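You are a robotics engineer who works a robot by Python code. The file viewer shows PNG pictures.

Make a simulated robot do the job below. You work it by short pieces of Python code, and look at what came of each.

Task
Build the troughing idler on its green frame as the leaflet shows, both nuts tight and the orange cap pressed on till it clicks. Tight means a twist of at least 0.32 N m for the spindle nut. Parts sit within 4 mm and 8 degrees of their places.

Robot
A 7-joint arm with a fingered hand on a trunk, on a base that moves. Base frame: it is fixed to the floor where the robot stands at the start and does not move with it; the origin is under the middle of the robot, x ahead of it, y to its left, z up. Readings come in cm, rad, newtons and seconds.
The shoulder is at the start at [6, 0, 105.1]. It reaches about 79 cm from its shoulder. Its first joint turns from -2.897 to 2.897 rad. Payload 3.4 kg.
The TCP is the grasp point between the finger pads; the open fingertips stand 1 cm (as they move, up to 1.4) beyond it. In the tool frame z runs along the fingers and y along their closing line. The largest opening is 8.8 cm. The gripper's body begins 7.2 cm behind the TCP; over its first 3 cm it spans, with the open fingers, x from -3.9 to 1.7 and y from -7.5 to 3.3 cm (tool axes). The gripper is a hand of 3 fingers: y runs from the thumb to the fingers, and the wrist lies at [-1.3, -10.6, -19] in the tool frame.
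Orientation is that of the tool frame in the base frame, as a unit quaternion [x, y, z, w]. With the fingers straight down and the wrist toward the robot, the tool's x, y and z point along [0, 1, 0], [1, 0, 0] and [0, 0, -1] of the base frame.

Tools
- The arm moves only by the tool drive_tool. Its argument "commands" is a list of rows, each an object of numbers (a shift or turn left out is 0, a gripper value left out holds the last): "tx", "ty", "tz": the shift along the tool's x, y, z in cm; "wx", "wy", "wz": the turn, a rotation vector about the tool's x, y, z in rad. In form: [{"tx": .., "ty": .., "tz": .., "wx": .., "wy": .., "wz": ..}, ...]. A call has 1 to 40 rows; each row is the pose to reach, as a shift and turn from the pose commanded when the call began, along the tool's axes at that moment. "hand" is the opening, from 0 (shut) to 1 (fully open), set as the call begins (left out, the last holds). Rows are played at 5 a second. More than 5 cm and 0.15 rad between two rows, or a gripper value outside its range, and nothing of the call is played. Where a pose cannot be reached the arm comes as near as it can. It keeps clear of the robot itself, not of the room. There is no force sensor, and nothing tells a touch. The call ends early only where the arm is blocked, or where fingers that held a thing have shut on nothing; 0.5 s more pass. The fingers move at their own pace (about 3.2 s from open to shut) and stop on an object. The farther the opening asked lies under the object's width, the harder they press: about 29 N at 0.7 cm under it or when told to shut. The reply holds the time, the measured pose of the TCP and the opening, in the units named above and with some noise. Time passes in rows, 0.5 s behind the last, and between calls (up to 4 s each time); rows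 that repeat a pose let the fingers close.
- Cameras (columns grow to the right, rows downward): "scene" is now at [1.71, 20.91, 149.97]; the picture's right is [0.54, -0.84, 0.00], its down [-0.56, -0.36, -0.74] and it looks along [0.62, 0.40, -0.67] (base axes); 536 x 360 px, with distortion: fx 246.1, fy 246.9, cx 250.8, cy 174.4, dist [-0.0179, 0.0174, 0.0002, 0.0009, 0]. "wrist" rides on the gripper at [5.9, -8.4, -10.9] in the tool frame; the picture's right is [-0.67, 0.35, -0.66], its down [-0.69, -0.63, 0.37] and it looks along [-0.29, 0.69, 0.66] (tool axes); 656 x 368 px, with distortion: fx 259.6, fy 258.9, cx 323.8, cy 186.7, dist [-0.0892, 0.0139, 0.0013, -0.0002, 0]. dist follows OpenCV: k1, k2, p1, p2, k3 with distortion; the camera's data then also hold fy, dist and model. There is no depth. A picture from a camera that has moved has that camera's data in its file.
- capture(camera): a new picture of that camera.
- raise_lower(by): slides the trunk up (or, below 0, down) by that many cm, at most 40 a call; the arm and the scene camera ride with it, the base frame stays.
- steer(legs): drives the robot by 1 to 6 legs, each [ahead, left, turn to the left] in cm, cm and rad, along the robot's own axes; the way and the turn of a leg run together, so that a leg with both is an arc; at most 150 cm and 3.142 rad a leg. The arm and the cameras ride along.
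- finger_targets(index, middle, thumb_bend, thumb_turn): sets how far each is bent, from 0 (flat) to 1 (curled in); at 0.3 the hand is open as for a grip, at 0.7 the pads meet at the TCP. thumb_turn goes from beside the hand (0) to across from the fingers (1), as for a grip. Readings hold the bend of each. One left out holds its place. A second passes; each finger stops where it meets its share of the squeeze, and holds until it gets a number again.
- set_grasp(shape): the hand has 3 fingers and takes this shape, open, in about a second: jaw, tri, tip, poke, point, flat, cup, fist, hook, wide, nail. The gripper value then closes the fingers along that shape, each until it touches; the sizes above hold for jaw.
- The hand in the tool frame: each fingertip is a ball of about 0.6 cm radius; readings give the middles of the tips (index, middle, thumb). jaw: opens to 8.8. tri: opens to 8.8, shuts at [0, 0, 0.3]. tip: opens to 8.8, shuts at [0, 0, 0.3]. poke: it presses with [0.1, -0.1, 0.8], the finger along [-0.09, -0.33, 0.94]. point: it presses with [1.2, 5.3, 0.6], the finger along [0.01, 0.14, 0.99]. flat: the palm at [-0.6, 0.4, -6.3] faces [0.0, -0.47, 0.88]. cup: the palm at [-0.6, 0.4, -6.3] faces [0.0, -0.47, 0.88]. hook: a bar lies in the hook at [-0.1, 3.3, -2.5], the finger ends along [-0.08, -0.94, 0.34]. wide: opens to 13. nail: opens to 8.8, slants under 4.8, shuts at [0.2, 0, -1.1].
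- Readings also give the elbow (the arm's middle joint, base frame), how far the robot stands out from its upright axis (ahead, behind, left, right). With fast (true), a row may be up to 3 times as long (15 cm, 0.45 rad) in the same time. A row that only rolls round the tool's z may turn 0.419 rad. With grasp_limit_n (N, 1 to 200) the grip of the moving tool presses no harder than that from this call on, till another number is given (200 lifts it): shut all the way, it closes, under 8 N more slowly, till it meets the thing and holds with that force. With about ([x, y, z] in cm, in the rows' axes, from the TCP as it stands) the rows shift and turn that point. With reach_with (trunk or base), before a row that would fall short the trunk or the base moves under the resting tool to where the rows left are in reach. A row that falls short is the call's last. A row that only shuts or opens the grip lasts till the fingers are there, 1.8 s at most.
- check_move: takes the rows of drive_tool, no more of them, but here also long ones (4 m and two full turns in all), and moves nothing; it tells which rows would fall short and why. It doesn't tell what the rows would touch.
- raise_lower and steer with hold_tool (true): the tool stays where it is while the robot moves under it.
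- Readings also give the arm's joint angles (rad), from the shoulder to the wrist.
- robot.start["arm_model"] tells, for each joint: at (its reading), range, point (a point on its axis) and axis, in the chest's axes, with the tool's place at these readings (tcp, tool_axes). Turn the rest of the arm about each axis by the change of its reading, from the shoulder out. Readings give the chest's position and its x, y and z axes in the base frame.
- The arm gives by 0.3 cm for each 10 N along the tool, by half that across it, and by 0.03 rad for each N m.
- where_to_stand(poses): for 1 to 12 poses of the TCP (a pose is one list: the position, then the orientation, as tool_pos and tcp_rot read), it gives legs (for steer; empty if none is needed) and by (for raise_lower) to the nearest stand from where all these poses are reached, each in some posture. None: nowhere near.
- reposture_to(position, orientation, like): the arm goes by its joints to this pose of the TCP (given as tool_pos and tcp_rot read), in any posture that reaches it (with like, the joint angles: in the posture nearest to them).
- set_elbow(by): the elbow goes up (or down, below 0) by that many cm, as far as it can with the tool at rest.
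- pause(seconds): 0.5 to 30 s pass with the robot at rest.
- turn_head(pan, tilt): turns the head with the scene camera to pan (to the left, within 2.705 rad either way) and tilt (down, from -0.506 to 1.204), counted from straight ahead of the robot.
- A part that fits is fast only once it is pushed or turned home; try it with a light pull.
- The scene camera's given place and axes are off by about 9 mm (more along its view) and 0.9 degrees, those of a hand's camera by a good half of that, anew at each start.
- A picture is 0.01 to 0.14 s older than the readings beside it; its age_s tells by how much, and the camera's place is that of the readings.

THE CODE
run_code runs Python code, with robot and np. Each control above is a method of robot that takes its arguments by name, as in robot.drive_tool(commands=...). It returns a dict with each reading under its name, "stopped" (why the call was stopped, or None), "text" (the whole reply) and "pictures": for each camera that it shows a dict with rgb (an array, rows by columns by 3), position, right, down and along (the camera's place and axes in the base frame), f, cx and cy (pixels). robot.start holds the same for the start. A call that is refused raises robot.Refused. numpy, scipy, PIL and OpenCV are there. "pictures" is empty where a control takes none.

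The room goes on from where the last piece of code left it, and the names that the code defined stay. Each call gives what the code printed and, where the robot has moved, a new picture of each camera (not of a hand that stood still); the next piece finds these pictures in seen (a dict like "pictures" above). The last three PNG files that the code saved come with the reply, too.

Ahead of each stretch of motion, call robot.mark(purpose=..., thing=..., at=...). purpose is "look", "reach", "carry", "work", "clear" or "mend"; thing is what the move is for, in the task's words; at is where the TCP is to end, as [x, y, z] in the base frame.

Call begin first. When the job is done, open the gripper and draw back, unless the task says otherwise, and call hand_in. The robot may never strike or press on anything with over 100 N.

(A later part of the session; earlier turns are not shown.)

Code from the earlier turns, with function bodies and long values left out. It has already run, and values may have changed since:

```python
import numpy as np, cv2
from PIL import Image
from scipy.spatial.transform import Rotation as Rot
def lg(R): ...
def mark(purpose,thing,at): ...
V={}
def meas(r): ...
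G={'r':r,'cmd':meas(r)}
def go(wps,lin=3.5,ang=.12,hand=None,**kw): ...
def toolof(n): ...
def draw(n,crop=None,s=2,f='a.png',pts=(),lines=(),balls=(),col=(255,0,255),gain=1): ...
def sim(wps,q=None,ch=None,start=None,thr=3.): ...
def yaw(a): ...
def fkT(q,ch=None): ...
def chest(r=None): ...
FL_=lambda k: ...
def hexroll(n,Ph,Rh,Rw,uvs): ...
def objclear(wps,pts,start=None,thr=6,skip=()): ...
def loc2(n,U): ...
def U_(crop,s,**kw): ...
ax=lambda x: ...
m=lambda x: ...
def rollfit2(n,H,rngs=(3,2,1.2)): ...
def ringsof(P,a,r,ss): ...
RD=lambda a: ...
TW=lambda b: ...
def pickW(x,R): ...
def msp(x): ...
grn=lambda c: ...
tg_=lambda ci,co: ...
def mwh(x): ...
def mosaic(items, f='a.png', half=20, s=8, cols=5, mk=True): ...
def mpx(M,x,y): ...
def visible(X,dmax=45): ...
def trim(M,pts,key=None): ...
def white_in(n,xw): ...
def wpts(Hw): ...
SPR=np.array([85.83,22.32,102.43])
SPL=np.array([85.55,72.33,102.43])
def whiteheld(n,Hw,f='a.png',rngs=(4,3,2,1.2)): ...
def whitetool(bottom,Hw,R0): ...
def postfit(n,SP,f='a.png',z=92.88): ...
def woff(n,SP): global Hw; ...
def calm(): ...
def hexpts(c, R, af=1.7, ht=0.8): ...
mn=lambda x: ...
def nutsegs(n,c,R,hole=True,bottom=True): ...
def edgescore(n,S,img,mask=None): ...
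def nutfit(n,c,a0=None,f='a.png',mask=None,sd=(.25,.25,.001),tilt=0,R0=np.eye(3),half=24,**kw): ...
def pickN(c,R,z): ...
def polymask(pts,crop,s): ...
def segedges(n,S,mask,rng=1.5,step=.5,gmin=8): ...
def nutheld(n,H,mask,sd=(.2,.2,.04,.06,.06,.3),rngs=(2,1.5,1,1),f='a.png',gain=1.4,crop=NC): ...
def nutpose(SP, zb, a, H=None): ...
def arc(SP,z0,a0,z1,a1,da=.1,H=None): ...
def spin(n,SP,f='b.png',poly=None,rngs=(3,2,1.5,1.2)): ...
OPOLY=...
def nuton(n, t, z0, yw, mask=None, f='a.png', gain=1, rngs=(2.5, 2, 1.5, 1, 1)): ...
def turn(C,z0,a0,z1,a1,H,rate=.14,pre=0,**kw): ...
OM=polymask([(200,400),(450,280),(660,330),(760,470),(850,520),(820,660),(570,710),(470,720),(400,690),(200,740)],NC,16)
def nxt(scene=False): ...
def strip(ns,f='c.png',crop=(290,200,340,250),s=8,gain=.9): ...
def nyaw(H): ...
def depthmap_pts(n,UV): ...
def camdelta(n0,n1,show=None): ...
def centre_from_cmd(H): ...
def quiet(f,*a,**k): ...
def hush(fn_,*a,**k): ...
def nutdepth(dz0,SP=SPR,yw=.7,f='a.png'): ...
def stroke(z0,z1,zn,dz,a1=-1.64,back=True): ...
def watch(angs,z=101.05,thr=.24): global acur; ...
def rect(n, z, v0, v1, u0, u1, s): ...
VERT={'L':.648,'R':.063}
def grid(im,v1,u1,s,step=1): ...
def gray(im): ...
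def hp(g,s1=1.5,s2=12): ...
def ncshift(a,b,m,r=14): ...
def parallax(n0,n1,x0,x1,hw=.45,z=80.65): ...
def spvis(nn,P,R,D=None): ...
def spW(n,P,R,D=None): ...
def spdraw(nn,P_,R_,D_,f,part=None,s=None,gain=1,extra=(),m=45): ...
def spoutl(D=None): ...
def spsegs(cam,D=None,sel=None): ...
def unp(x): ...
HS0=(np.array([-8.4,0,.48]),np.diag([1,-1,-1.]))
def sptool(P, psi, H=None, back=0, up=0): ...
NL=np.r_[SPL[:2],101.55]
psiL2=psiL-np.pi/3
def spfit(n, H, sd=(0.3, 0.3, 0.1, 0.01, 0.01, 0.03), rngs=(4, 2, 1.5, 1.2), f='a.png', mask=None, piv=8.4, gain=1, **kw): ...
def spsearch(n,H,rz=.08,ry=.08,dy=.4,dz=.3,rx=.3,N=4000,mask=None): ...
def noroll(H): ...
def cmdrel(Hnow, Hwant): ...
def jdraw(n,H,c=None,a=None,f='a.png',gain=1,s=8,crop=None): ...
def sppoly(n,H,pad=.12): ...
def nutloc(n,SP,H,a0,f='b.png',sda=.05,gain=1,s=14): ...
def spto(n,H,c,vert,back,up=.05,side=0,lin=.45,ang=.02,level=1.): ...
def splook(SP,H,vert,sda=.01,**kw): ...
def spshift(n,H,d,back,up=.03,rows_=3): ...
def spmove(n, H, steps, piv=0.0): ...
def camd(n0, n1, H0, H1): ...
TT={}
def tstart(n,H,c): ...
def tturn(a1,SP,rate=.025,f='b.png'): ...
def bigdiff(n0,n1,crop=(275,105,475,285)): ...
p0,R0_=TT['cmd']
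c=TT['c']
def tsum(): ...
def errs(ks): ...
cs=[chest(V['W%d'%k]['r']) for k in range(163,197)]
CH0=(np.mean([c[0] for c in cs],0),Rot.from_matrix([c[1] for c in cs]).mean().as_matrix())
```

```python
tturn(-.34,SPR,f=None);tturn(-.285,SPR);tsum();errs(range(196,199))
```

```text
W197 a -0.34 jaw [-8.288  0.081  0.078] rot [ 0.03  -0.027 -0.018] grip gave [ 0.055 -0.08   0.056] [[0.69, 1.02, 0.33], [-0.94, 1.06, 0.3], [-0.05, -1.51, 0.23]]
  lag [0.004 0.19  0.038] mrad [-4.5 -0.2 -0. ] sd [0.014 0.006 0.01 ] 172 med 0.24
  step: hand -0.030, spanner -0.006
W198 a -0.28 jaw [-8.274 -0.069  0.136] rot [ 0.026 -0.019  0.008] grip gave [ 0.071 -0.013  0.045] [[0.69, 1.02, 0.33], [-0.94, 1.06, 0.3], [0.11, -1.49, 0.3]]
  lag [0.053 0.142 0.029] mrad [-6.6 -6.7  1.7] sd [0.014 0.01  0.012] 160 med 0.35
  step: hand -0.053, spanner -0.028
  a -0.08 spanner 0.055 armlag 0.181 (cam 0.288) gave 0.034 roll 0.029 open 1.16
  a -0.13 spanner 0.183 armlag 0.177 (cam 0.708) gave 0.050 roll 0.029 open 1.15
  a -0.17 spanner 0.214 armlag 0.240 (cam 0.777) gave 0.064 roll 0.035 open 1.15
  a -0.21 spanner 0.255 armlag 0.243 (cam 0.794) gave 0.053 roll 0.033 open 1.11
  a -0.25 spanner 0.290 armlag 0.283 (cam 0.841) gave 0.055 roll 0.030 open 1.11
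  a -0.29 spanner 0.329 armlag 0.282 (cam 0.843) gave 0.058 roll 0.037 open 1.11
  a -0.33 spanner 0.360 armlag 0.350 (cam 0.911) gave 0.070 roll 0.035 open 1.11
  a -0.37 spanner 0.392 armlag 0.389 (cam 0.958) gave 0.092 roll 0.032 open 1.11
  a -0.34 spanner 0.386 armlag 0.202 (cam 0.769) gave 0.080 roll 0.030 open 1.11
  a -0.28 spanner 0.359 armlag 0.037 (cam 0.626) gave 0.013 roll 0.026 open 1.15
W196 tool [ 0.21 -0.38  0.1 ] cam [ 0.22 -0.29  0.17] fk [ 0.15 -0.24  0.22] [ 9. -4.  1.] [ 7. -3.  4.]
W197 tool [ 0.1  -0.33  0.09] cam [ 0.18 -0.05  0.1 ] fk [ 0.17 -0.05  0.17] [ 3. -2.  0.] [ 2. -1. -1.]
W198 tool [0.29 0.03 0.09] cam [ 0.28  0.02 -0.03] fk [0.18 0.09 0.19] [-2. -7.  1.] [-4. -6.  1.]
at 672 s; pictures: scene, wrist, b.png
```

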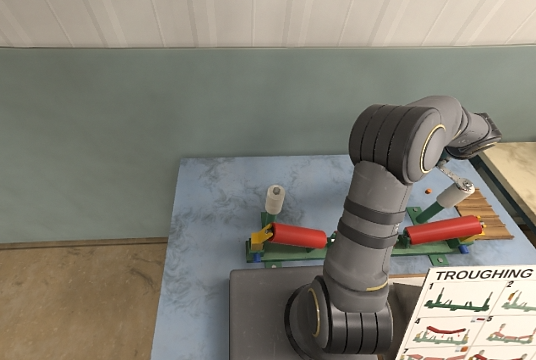

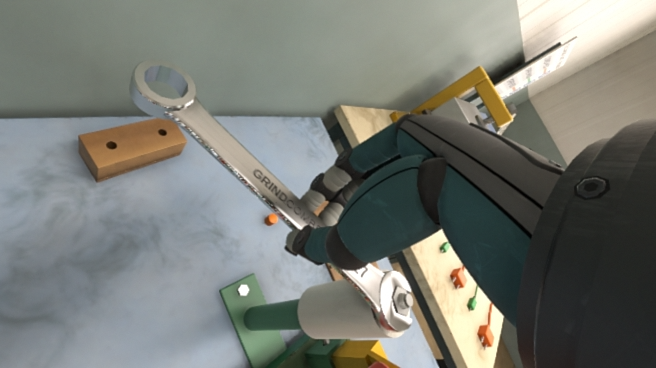

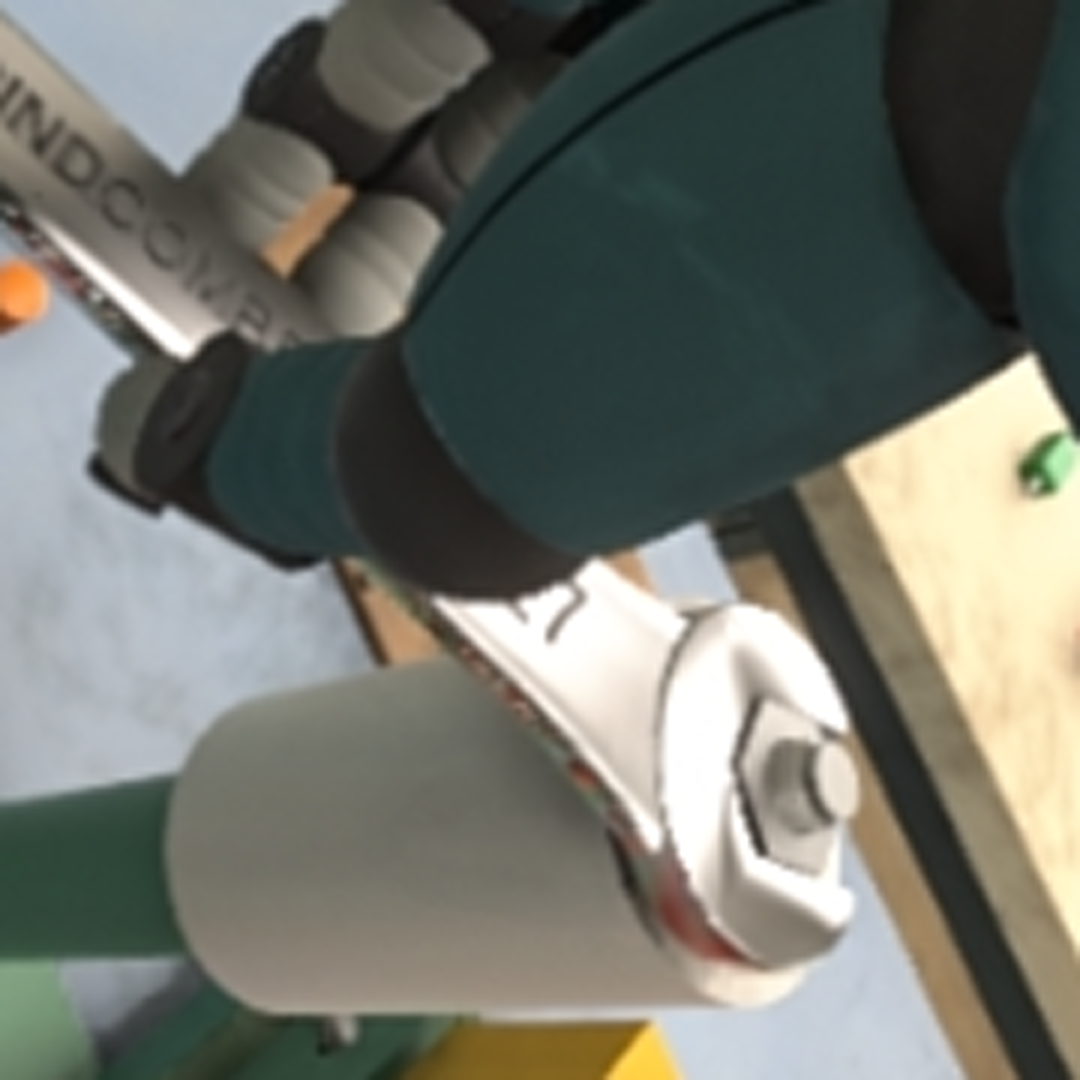

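```python
DX={}
for a_,b_ in [(154,155),(130,131),(143,144),(145,146),(102,103),(104,105),(109,110),(111,112),(115,116),(100,101)]:
    n0,n1='W%d'%a_,'W%d'%b_;dc=np.linalg.norm(V[n0]['cmd'][0]-V[n1]['cmd'][0])
    if dc<1e-6: DX[(a_,b_)]=camdelta(n0,n1)
    else: print(n0,n1,'moved',dc)
for nn,a_ in[('W112',None),('W113',None),('W116',None)]:
    x_,t_=hush(spin,nn,SPL,f=None,poly=OPOLY);best=None
    p,R=toolof(nn);cc_,R_,aa=hush(nutfit,nn,x_+[0,0,.98],None,f=None,mask=OM,sd=(.05,.05,.05),hole=False);print(nn,aa%(np.pi/3))
```

```text
W154 -> W155 shift [-0.231  0.087 -0.065] turn mrad [ 0.1 -4.7  3.6] sd [0.1 0.3 0.1] 116 med 0.10 dq mrad [ 0. -1.  0.  1.  0.  5. -2.]
W130 -> W131 shift [-0.095  0.009  0.068] turn mrad [ 2.7 -1.7 -2. ] sd [0.1 0.2 0.1] 101 med 0.06 dq mrad [ 0. -2.  2.  5.  0. -4. -4.]
W143 -> W144 shift [-0.106  0.006  0.002] turn mrad [ 0.4 -0.4 -1.3] sd [0.1 0.3 0.1] 101 med 0.06 dq mrad [-3. -1.  0.  5. -2. -3. -2.]
W145 -> W146 shift [ 0.048 -0.056 -0.034] turn mrad [0.2 0.5 0.6] sd [0.1 0.2 0.1] 180 med 0.11 dq mrad [ 0. -4.  0.  3.  0.  0.  0.]
W102 -> W103 shift [0.049 0.007 0.029] turn mrad [-0.   0.6 -1.6] sd [0.1 0.2 0. ] 135 med 0.04 dq mrad [ 0.  0.  0.  2.  0.  0. -2.]
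W104 -> W105 shift [-0.143  0.026  0.032] turn mrad [-0.  -1.   0.7] sd [0.1 0.1 0.1] 120 med 0.09 dq mrad [-3. -1.  0.  7. -2. -1.  2.]
W109 -> W110 shift [ 0.076 -0.008 -0.062] turn mrad [ 1.  -1.1 -0.8] sd [0.1 0.1 0.1] 125 med 0.08 dq mrad [ 6.  0.  2. -5.  0.  4. -4.]
W111 -> W112 shift [-0.243 -0.114 -0.054] turn mrad [ 1.9 -4.5 -0.7] sd [0.1 0.1 0.1] 127 med 0.14 dq mrad [-4. -2.  2.  3.  2.  2. -1.]
W115 -> W116 shift [-0.453 -0.247 -0.111] turn mrad [ 6.4 -5.2  3.8] sd [0.2 0.2 0.1] 133 med 0.26 dq mrad [-5. -5.  1.  7.  5.  0.  1.]
W100 -> W101 shift [-0.019 -0.006 -0.011] turn mrad [ 0.3 -0.8  0.7] sd [0.1 0.1 0.1] 134 med 0.07 dq mrad [0. 0. 0. 0. 0. 2. 0.]
W112 0.08034630254772748
W113 0.22297333248293405
W116 0.2512277812924458
at 672 s; pictures: none, as the robot has not moved
```

```python
n=TT['log'][-1][0];Hs=TT['Hl'];TTR=dict(TT)
mark('carry','spanner',sptool(NL,psiL2,Hs)[0])
spmove(n,Hs,[(k,0,z,0) for k,z in[(.2,0),(.6,0),(1.1,0),(1.7,.02),(2.4,.1),(3.1,.3),(3.6,.5)]])
n,Hs,cN,aN,d,da=splook(SPR,Hs,VERT['R']-.22,sda=.1);print('nut turned',VERT['R']+np.pi/6-aN)
WL=[sptool([95.5,42,103.],.75,Hs),sptool(NL,psiL2,Hs,back=9,up=1.),sptool(NL,psiL2,Hs,back=4.5,up=.4)]
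WL[1]=(WL[1][0]+[.5,-5,0],WL[1][1])
sim(WL+[sptool(NL,psiL2,Hs),sptool(NL,psiL2-.4,Hs)],thr=7)
pts=[Hs[0]+Hs[1]@np.array(p) for p in[[-1.4,.6,-.4],[-1.1,-1.3,-.4],[0,1.9,-.4],[.4,-1.9,-.4],[2,1.2,-.4],[2,-1.2,-.4],[19.7,0,-.5],[19,-1.2,0]]]
print(objclear(WL[:2],pts,thr=9),objclear(WL[2:],pts,start=WL[1],thr=9))
```

```text
t 673.7 stop None p [ 95.56  29.47 102.56] err [ 0.15  0.02 -0.03] [-0.006  0.003 -0.003] open 1.29 q [-0.07  0.64 -1.04  1.72  0.8   0.48 -0.26] chest [ 51.1  65.5 111.6]
W199 jaw [-8.412  0.047  0.183] grip [-0.013  0.059  0.253] rot [ 0.042 -0.008  0.002] sd [0.013 0.009 0.011 0.005 0.002 0.002] 512
[[0.49, 1.08, 0.38], [-0.89, 1.2, 0.27], [-0.03, -1.42, 0.18]]
W199 roller [ 85.91   22.317 101.207] nut off [-0.006  0.046 -0.041 -0.038] 161 
  nut in slot frame [-3.663  0.134 -0.467] (roller: [-3.691  0.098 -0.425] ) yaw diff 0.043 tilt [0.017 0.011]
nut turned 0.258418044364146
0 [101.6  47.8 103.3] [-0.79  0.62 -1.32  1.93  0.64  0.45  0.05] sw -0.62 dq 0.06  {}
1 [101.   76.  102.8] [-1.42  1.21 -1.57  1.63  0.61  1.18  1.1 ] sw -1.28 dq 0.07  {}
2 [ 96.9  78.3 102.2] [-1.59  1.22 -1.6   1.76  0.61  1.2   1.15] sw -1.30 dq 0.04  {}
3 [ 93.3  75.6 101.8] [-1.73  1.2  -1.65  1.97  0.6   1.12  1.1 ] sw -1.27 dq 0.06  {'spL': (5.7, 'ftip')}
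4 [ 94.   72.3 101.8] [-1.51  1.27 -1.64  1.82  0.6   1.36  1.34] sw -1.35 dq 0.04  {'spL': (5.6, 'ftip')}
{'spR': 0.9, 'wall': 4.6, 'spL': 4.1} {'spL': 1.1, 'wall': 5.0}
at 674 s; pictures: scene, wrist, b.png
```

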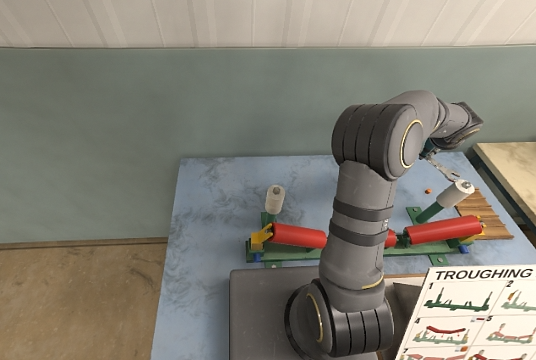

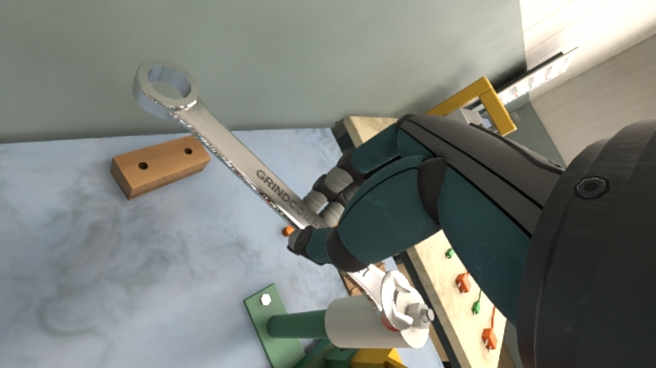

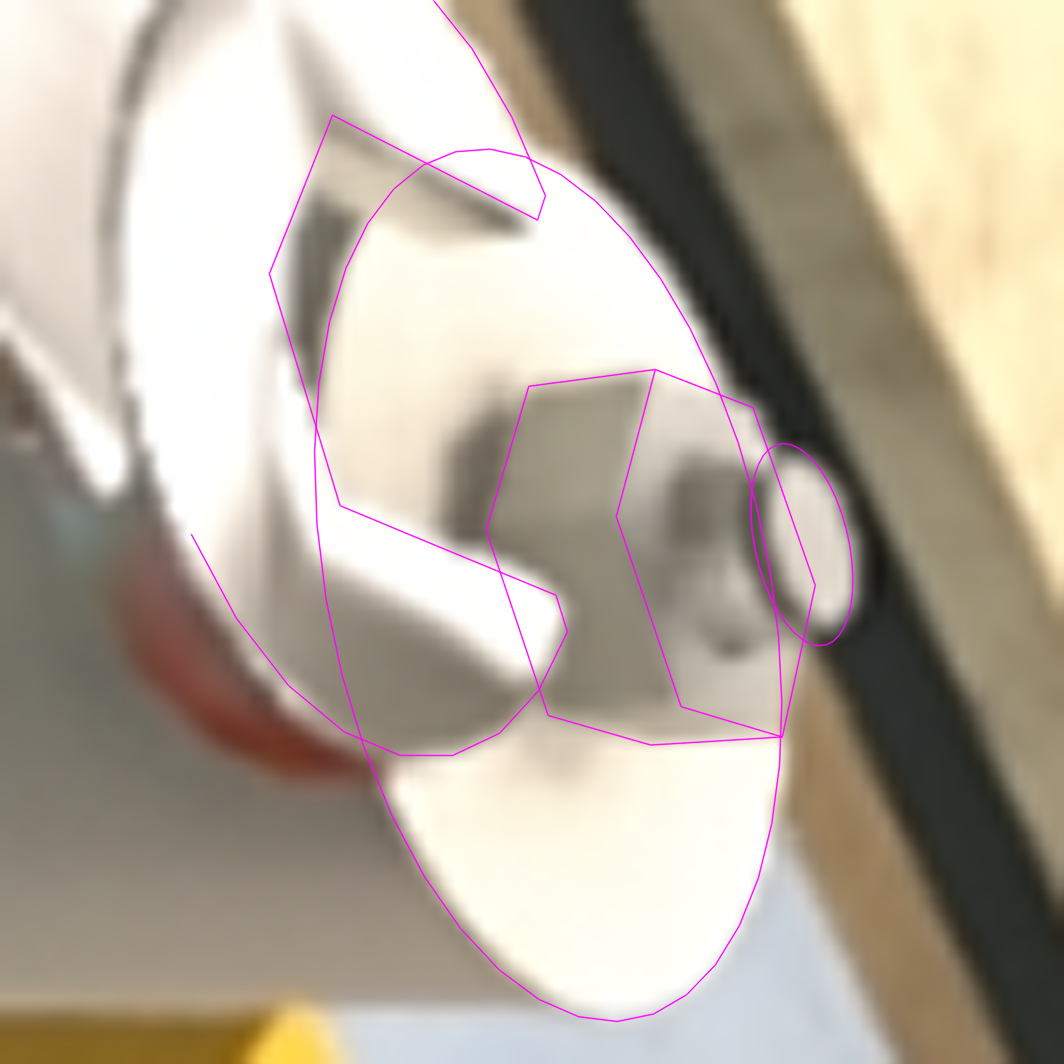

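```python
WL[1]=(WL[1][0]+[-1,0,0],WL[1][1]);WL[0]=(WL[0][0]+[-2,0,0],WL[0][1])
go(WL,lin=2.4,ang=.08)
n,Hs,cN,aN,d,da=splook(SPL,Hs,VERT['L'],sda=.05)
```

```text
t 679.3 stop None p [ 96.87  78.37 102.24] err [-0.01  0.04  0.04] [-0.001 -0.001 -0.002] open 1.19 q [-1.58  1.24 -1.62  1.75  0.63  1.21  1.13] chest [ 51.1  65.7 111.4]
W200 jaw [-8.393  0.134  0.227] grip [0.006 0.017 0.269] rot [ 0.014 -0.005 -0.014] sd [0.011 0.007 0.008 0.005 0.002 0.001] 558
[[0.49, 1.08, 0.38], [-0.89, 1.2, 0.27], [-0.03, -1.42, 0.18]]
W200 roller [ 85.583  72.4   101.17 ] nut off [ 0.053 -0.007 -0.029  0.006] 192 
  nut in slot frame [-4.454  0.209 -0.24 ] (roller: [-4.492  0.247 -0.209] ) yaw diff -0.010 tilt [-0.003 -0.028]
at 679 s; pictures: scene, wrist, b.png
```

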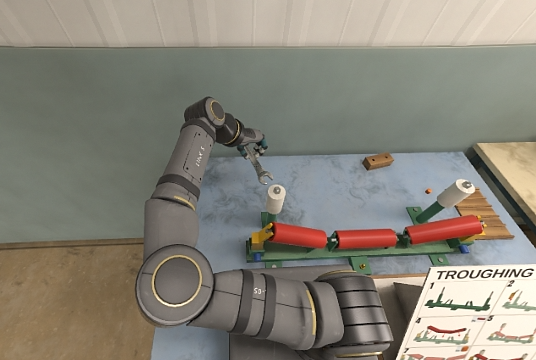

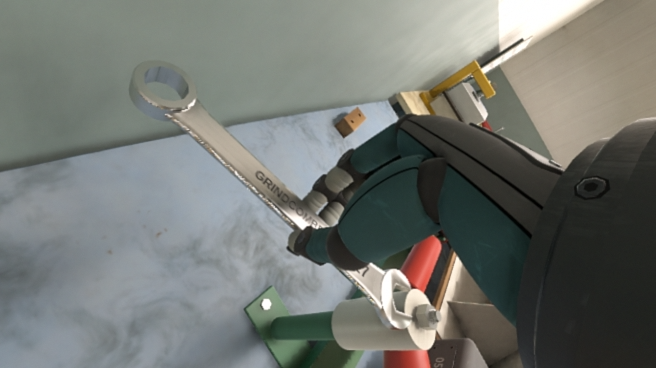

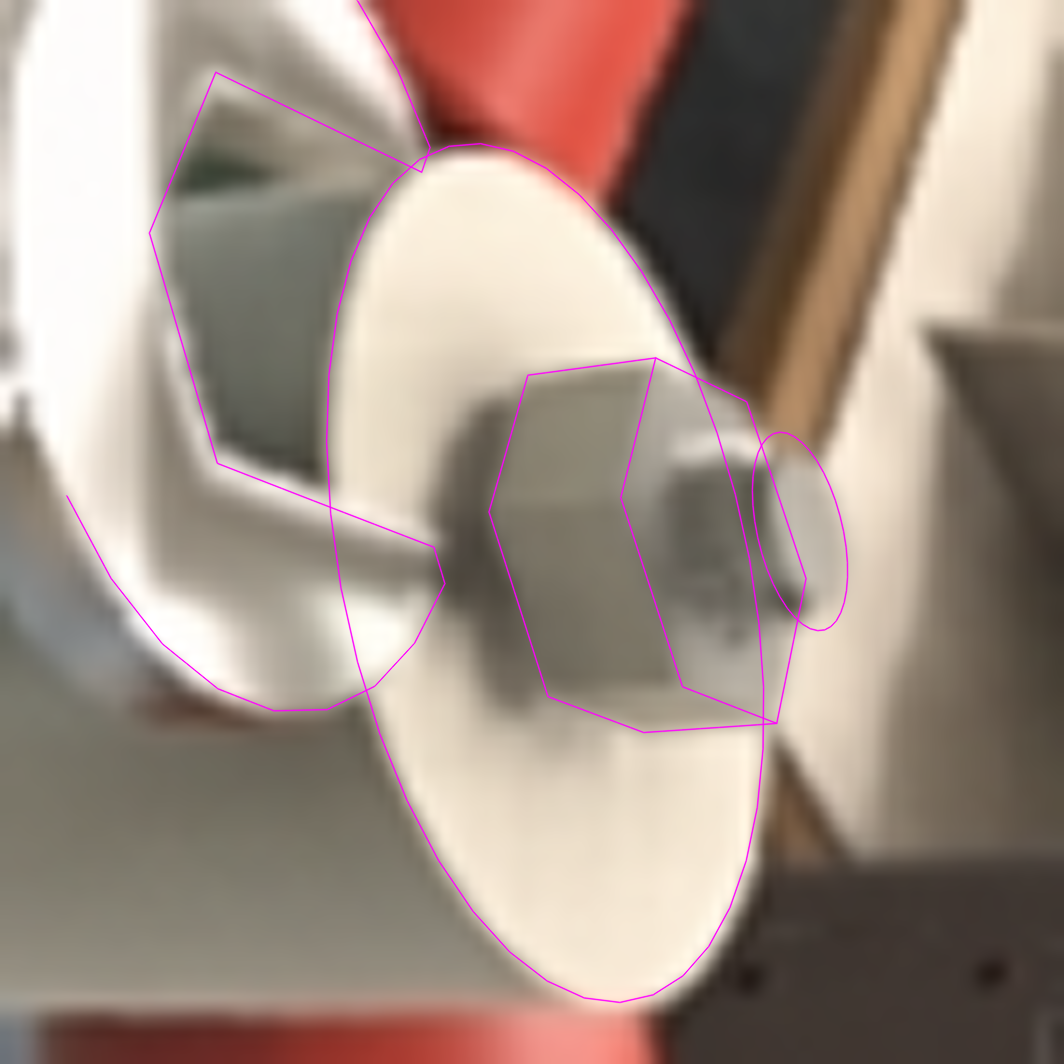

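```python
spto(n,Hs,cN,VERT['L'],2.15,.06,side=.03,level=.5)
n,Hs,cN,aN,d,da=splook(SPL,Hs,VERT['L'],sda=.02)
```

```text
t 681.2 stop None p [ 95.    76.98 101.85] err [ 0.01  0.04 -0.16] [-0.003 -0.001 -0.   ] open 1.19 q [-1.64  1.23 -1.64  1.86  0.63  1.18  1.11] chest [ 51.1  65.7 111.4]
W201 jaw [-8.405  0.165  0.304] grip [-0.006  0.031  0.298] rot [ 0.02   0.001 -0.016] sd [0.011 0.008 0.009 0.005 0.002 0.001] 564
[[0.49, 1.08, 0.38], [-0.89, 1.2, 0.27], [-0.03, -1.42, 0.18]]
W201 roller [ 85.526  72.522 101.052] nut off [ 0.061 -0.003 -0.033  0.009] 172 
  nut in slot frame [-2.102  0.149  0.194] (roller: [-2.149  0.187  0.228] ) yaw diff 0.008 tilt [ 0.004 -0.013]
at 681 s; pictures: scene, wrist, b.png
```

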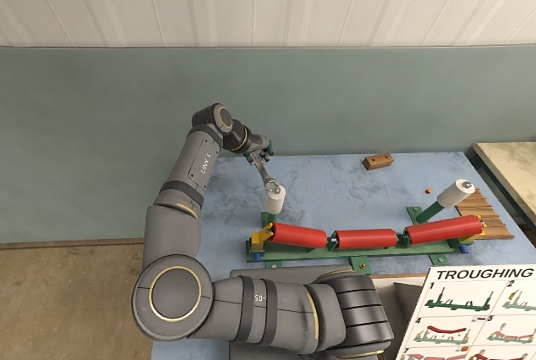

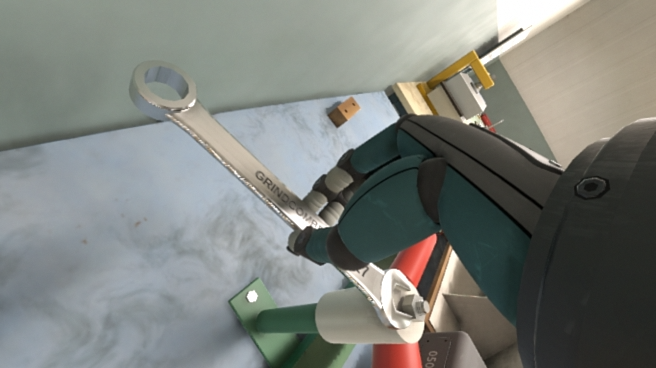

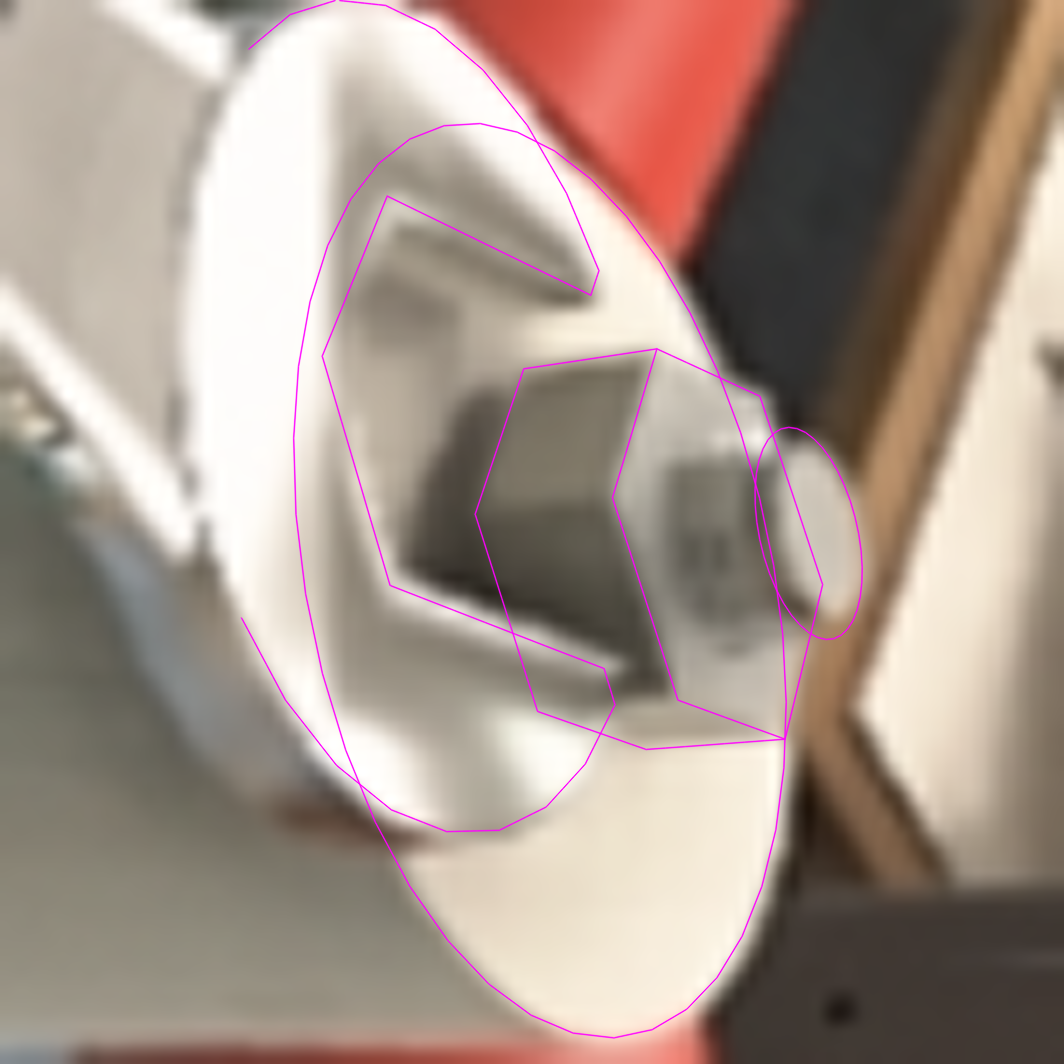

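```python
spmove(n,Hs,[(-.07,.11,.07,0),(-.14,.18,.12,0)])
n,Hs,cN,aN,d,da=splook(SPL,Hs,VERT['L'],f='a.png')
if abs(d[1]+.04)<.1:
    s_=d[1]+.04;k=d[0]+1.35;spmove(n,Hs,[(k*.15,s_,0,0),(k*.6,s_,0,0),(k,s_,0,0)])
    n,Hs,cN,aN,d,da=splook(SPL,Hs,VERT['L'])
```

```text
t 681.9 stop None p [ 94.92  77.04 101.98] err [ 0.14  0.03 -0.15] [-0.003 -0.001 -0.   ] open 1.19 q [-1.65  1.23 -1.64  1.87  0.63  1.18  1.11] chest [ 51.1  65.7 111.4]
W202 jaw [-8.406  0.112  0.248] grip [-0.006  0.013  0.278] rot [ 0.029 -0.004 -0.012] sd [0.011 0.009 0.009 0.005 0.002 0.002] 568
[[0.49, 1.08, 0.38], [-0.89, 1.11, 0.29], [-0.03, -1.42, 0.18]]
W202 roller [ 85.558  72.37  101.252] nut off [ 0.081  0.004 -0.025 -0.004] 128 
  nut in slot frame [-2.029 -0.122 -0.014] (roller: [-2.097 -0.076  0.012] ) yaw diff -0.002 tilt [ 0.    -0.005]
t 683.0 stop None p [ 94.3   76.6  101.92] err [ 0.02  0.07 -0.21] [-0.003 -0.     0.002] open 1.19 q [-1.67  1.22 -1.65  1.9   0.62  1.17  1.1 ] chest [ 51.1  65.7 111.4]
W203 jaw [-8.404  0.158  0.208] grip [-0.006  0.     0.26 ] rot [ 0.019 -0.006 -0.019] sd [0.011 0.009 0.01  0.005 0.002 0.001] 585
[[0.49, 1.08, 0.38], [-0.96, 1.15, 0.34], [-0.03, -1.42, 0.18]]
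W203 roller [ 85.533  72.346 100.951] nut off [ 0.075  0.004 -0.024 -0.002] 53 
  nut in slot frame [-1.337 -0.098 -0.046] (roller: [-1.398 -0.056 -0.021] ) yaw diff -0.008 tilt [-0.004 -0.012]
at 683 s; pictures: scene, wrist, a.png, b.png
```

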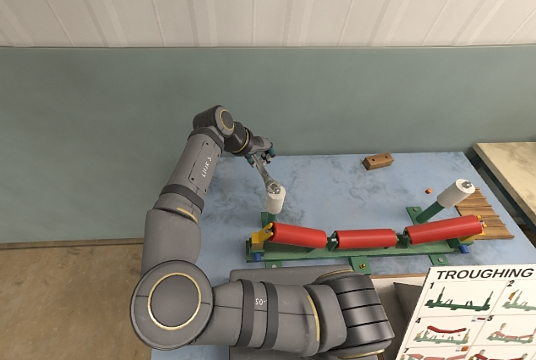

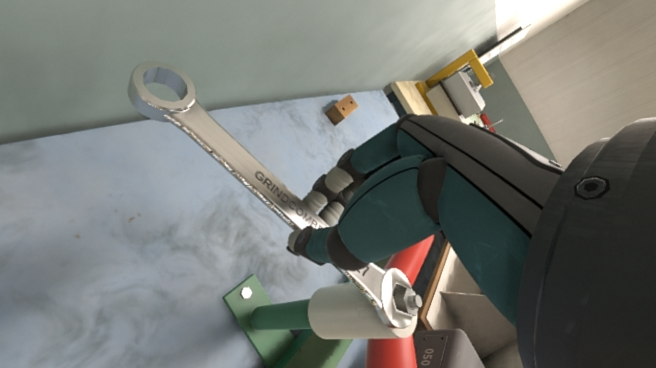

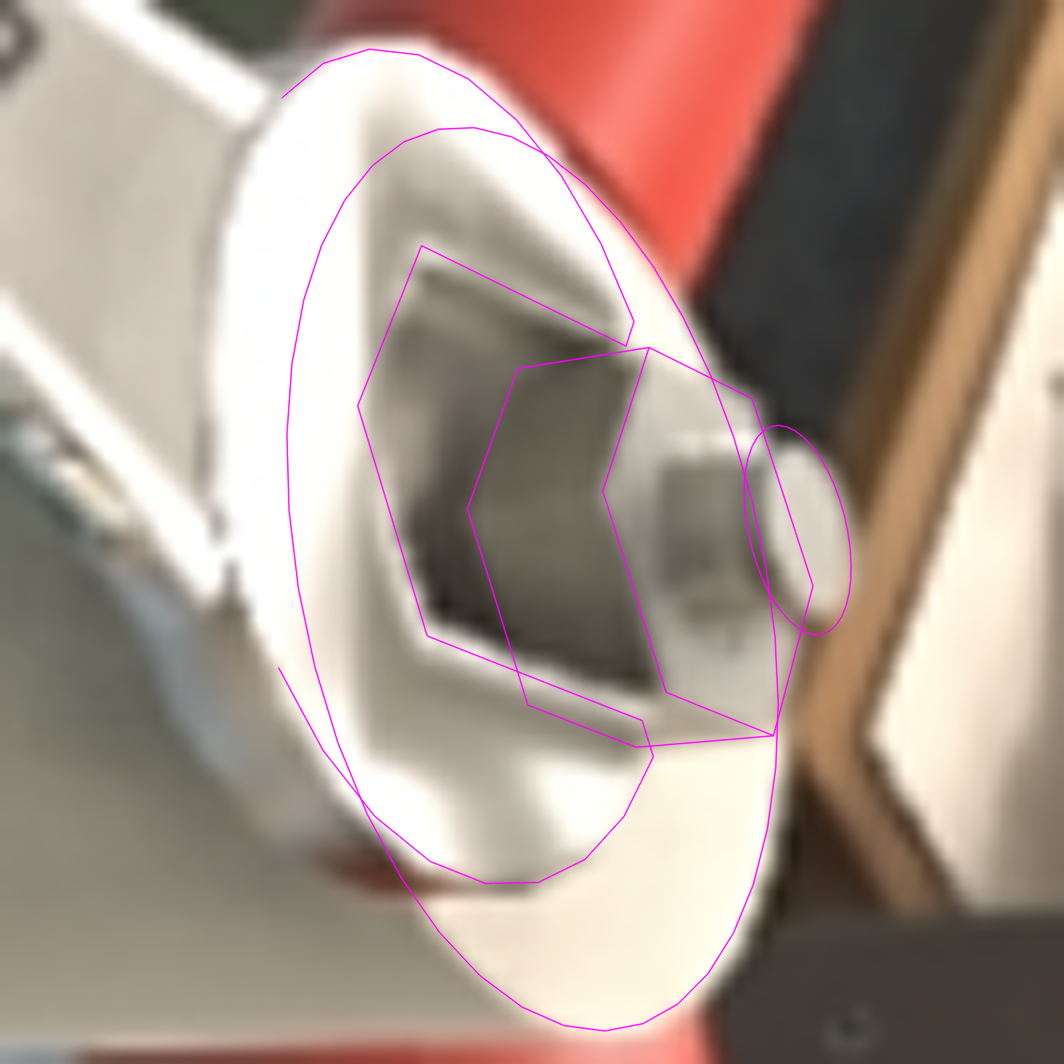

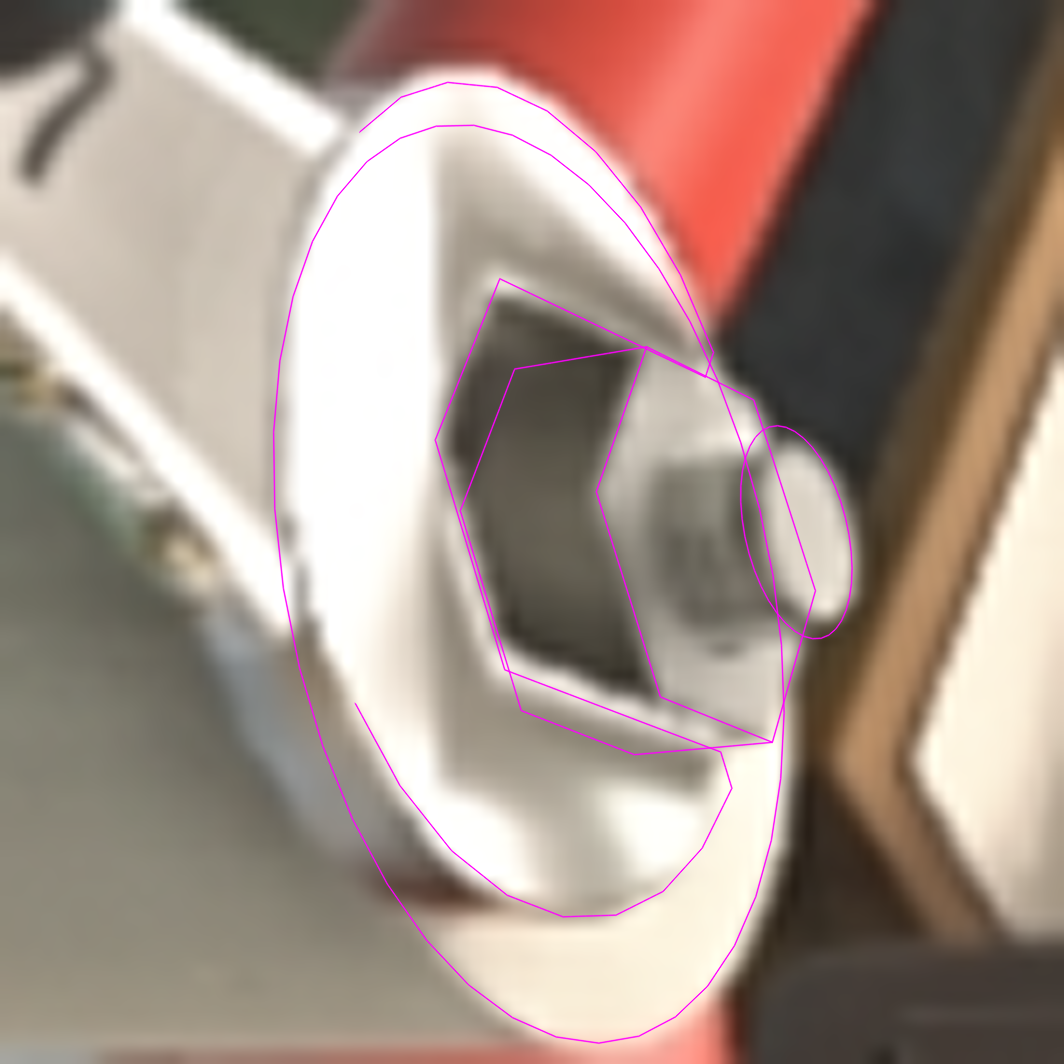

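```python
k=d[0]+.27;spmove(n,Hs,[(k*j,0,0,0) for j in(.2,.55,.87,1)])
n,Hs,cN,aN,d,da=splook(SPL,Hs,VERT['L'],f='a.png')
if d[0]>-.5:
    mark('work','first nut',sptool(NL,psiL2-.3,Hs)[0]);k0=G['k']
    tstart(n,Hs,cN)
    for a in(-.05,-.10,-.15,-.20):
        g_=tturn(a,SPL)
        if g_>.1 or TT['Hl'][0][1]-TT['H'][0][1]>.3 or abs(lg(TT['Hl'][1]@HS0[1])[0])>.1: break
    tsum();errs(range(200,G['k']))
```

```text
t 684.4 stop None p [ 93.51  76.05 102.09] err [ 0.07  0.17 -0.04] [-0.003 -0.     0.002] open 1.19 q [-1.7   1.22 -1.67  1.94  0.62  1.16  1.09] chest [ 51.1  65.7 111.4]
W204 jaw [-8.368  0.074  0.248] grip [0.032 0.034 0.296] rot [ 0.016 -0.006 -0.005] sd [0.011 0.008 0.009 0.004 0.002 0.002] 589
[[0.49, 1.08, 0.38], [-0.95, 1.13, 0.32], [-0.03, -1.42, 0.18]]
W204 roller [ 85.439  72.262 101.116] nut off [-0.028  0.013  0.005  0.001] 19 
  nut in slot frame [-0.511 -0.029 -0.134] (roller: [-0.496 -0.056 -0.14 ] ) yaw diff 0.011 tilt [-0.004 -0.017]
at 684 s; pictures: scene, wrist, a.png
```

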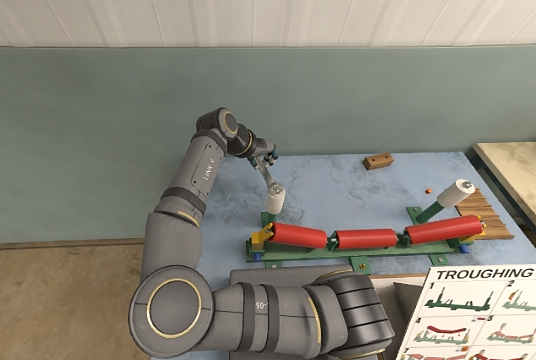

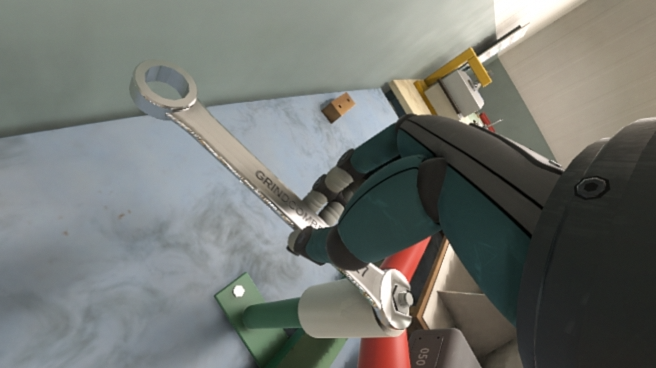

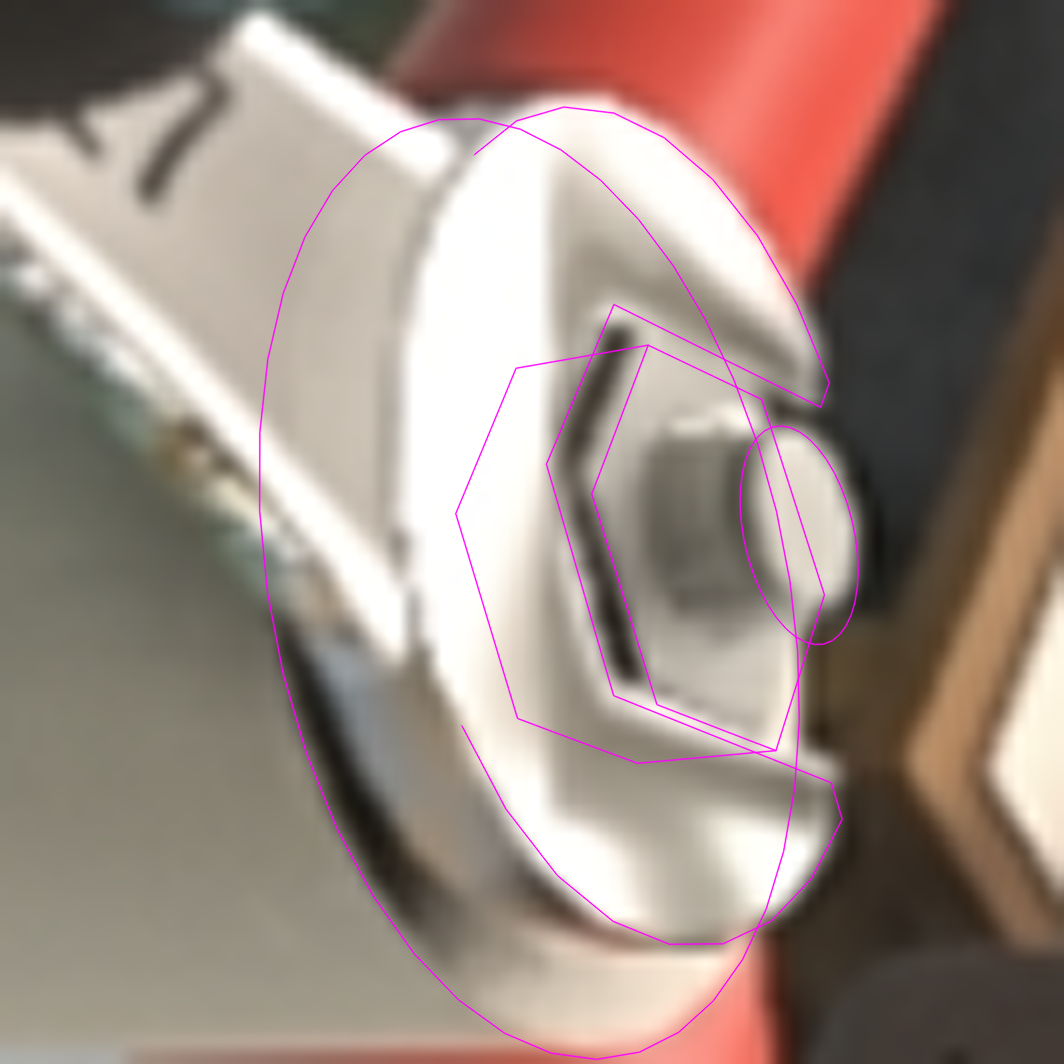

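```python
mark('work','first nut',sptool(NL,psiL2-.3,Hs)[0])
tstart(n,Hs,cN);TT['cmd']=(TT['cmd'][0]-[0,0,.08],TT['cmd'][1])
for a in(-.05,-.10,-.15,-.20,-.24):
    g_=tturn(a,SPL)
    if g_>.12 or TT['Hl'][0][1]-TT['H'][0][1]>.3 or abs(lg(TT['Hl'][1]@HS0[1])[0])>.1: break
tsum();errs(range(200,G['k']))
```

```text
W205 a -0.05 jaw [-8.417  0.136  0.194] rot [ 0.03  -0.01  -0.014] grip gave [-0.051 -0.022 -0.019] [[0.49, 1.08, 0.38], [-0.86, 1.23, 0.24], [-0.03, -1.42, 0.18]]
  lag [-0.054 -0.06   0.059] mrad [-2.2  1.3 -2.6] sd [0.018 0.007 0.011] 150 med 0.22
  step: hand 0.047, spanner 0.038
W206 a -0.10 jaw [-8.408  0.221  0.233] rot [ 0.037 -0.008 -0.026] grip gave [-0.043 -0.029  0.004] [[0.45, 0.97, 0.33], [-0.86, 1.06, 0.32], [-0.03, -1.42, 0.18]]
  lag [ 0.008 -0.1   -0.026] mrad [-1.1  0.6  0. ] sd [0.017 0.006 0.012] 172 med 0.22
  step: hand 0.050, spanner 0.039
W207 a -0.15 jaw [-8.387  0.226  0.201] rot [ 0.038 -0.012 -0.028] grip gave [-0.023 -0.049  0.004] [[0.55, 1.02, 0.3], [-0.86, 1.06, 0.32], [-0.03, -1.42, 0.18]]
  lag [-0.006 -0.013  0.053] mrad [ 4.8  1.6 -1.1] sd [0.015 0.007 0.012] 176 med 0.23
  step: hand 0.049, spanner 0.046
W208 a -0.20 jaw [-8.353  0.236  0.256] rot [ 0.039 -0.005 -0.032] grip gave [ 0.011 -0.069 -0.   ] [[0.55, 1.02, 0.3], [-0.86, 1.06, 0.32], [-0.05, -1.46, 0.32]]
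  lag [-0.058 -0.055  0.016] mrad [ 1.8 -5.3 -1.4] sd [0.016 0.007 0.013] 147 med 0.27
  step: hand 0.049, spanner 0.045
W209 a -0.24 jaw [-8.349  0.251  0.208] rot [ 0.038 -0.01  -0.034] grip gave [ 0.014 -0.074 -0.006] [[0.55, 1.02, 0.3], [-0.86, 1.06, 0.32], [-0.05, -1.46, 0.32]]
  lag [-0.019 -0.003  0.056] mrad [0.3 1.9 1.7] sd [0.011 0.006 0.011] 163 med 0.24
  step: hand 0.042, spanner 0.039
  a -0.05 spanner 0.038 armlag 0.083 (cam 0.060) gave 0.022 roll 0.030 open 1.19
  a -0.10 spanner 0.077 armlag 0.168 (cam 0.161) gave 0.029 roll 0.037 open 1.20
  a -0.15 spanner 0.123 armlag 0.182 (cam 0.173) gave 0.049 roll 0.038 open 1.19
  a -0.20 spanner 0.168 armlag 0.204 (cam 0.228) gave 0.069 roll 0.039 open 1.19
  a -0.24 spanner 0.207 armlag 0.205 (cam 0.231) gave 0.074 roll 0.038 open 1.18
W200 tool [ 0.01 -0.04 -0.04] cam [ 0.08  0.03 -0.07] fk [0.13 0.05 0.04] [ 2.  0. -1.] [-2.  1.  2.]
W201 tool [ 0.02 -0.03  0.16] cam [0.09 0.05 0.22] fk [0.12 0.26 0.2 ] [-4. -1. -0.] [-3. -1.  0.]
W202 tool [0.14 0.02 0.15] cam [0.13 0.15 0.01] fk [0.16 0.28 0.18] [-3. -0.  2.] [-3. -1.  0.]
W203 tool [ 0.04 -0.06  0.21] cam [0.06 0.04 0.32] fk [0.12 0.14 0.17] [-3. -1. -0.] [-3. -1. -2.]
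W204 tool [ 0.13 -0.13  0.04] cam [ 0.06  0.15 -0.01] fk [0.23 0.24 0.1 ] [-4. -0. -1.] [-3. -1. -2.]
W205 tool [ 0.16 -0.12  0.15] cam [ 0.21 -0.02  0.09] fk [0.25 0.14 0.13] [-4.  1. -2.] [-7. -1. -3.]
W206 tool [ 0.14 -0.27  0.03] cam [ 0.12 -0.04  0.12] fk [0.22 0.07 0.1 ] [-5.  1. -1.] [-5.  2. -0.]
W207 tool [ 0.01 -0.16  0.06] cam [ 0.17 -0.11 -0.02] fk [ 0.17 -0.01  0.17] [ 1.  1. -3.] [-1.  4. -2.]
W208 tool [ 0.03 -0.32  0.07] cam [ 0.04 -0.2  -0.04] fk [ 0.17 -0.05  0.14] [ 3. -4. -5.] [ 1. -5. -2.]
W209 tool [ 0.01 -0.16  0.19] cam [ 0.01 -0.17  0.19] fk [0.14 0.01 0.19] [ 4. -3.  0.] [ 1. -2. -1.]
at 689 s; pictures: scene, wrist, b.png
```

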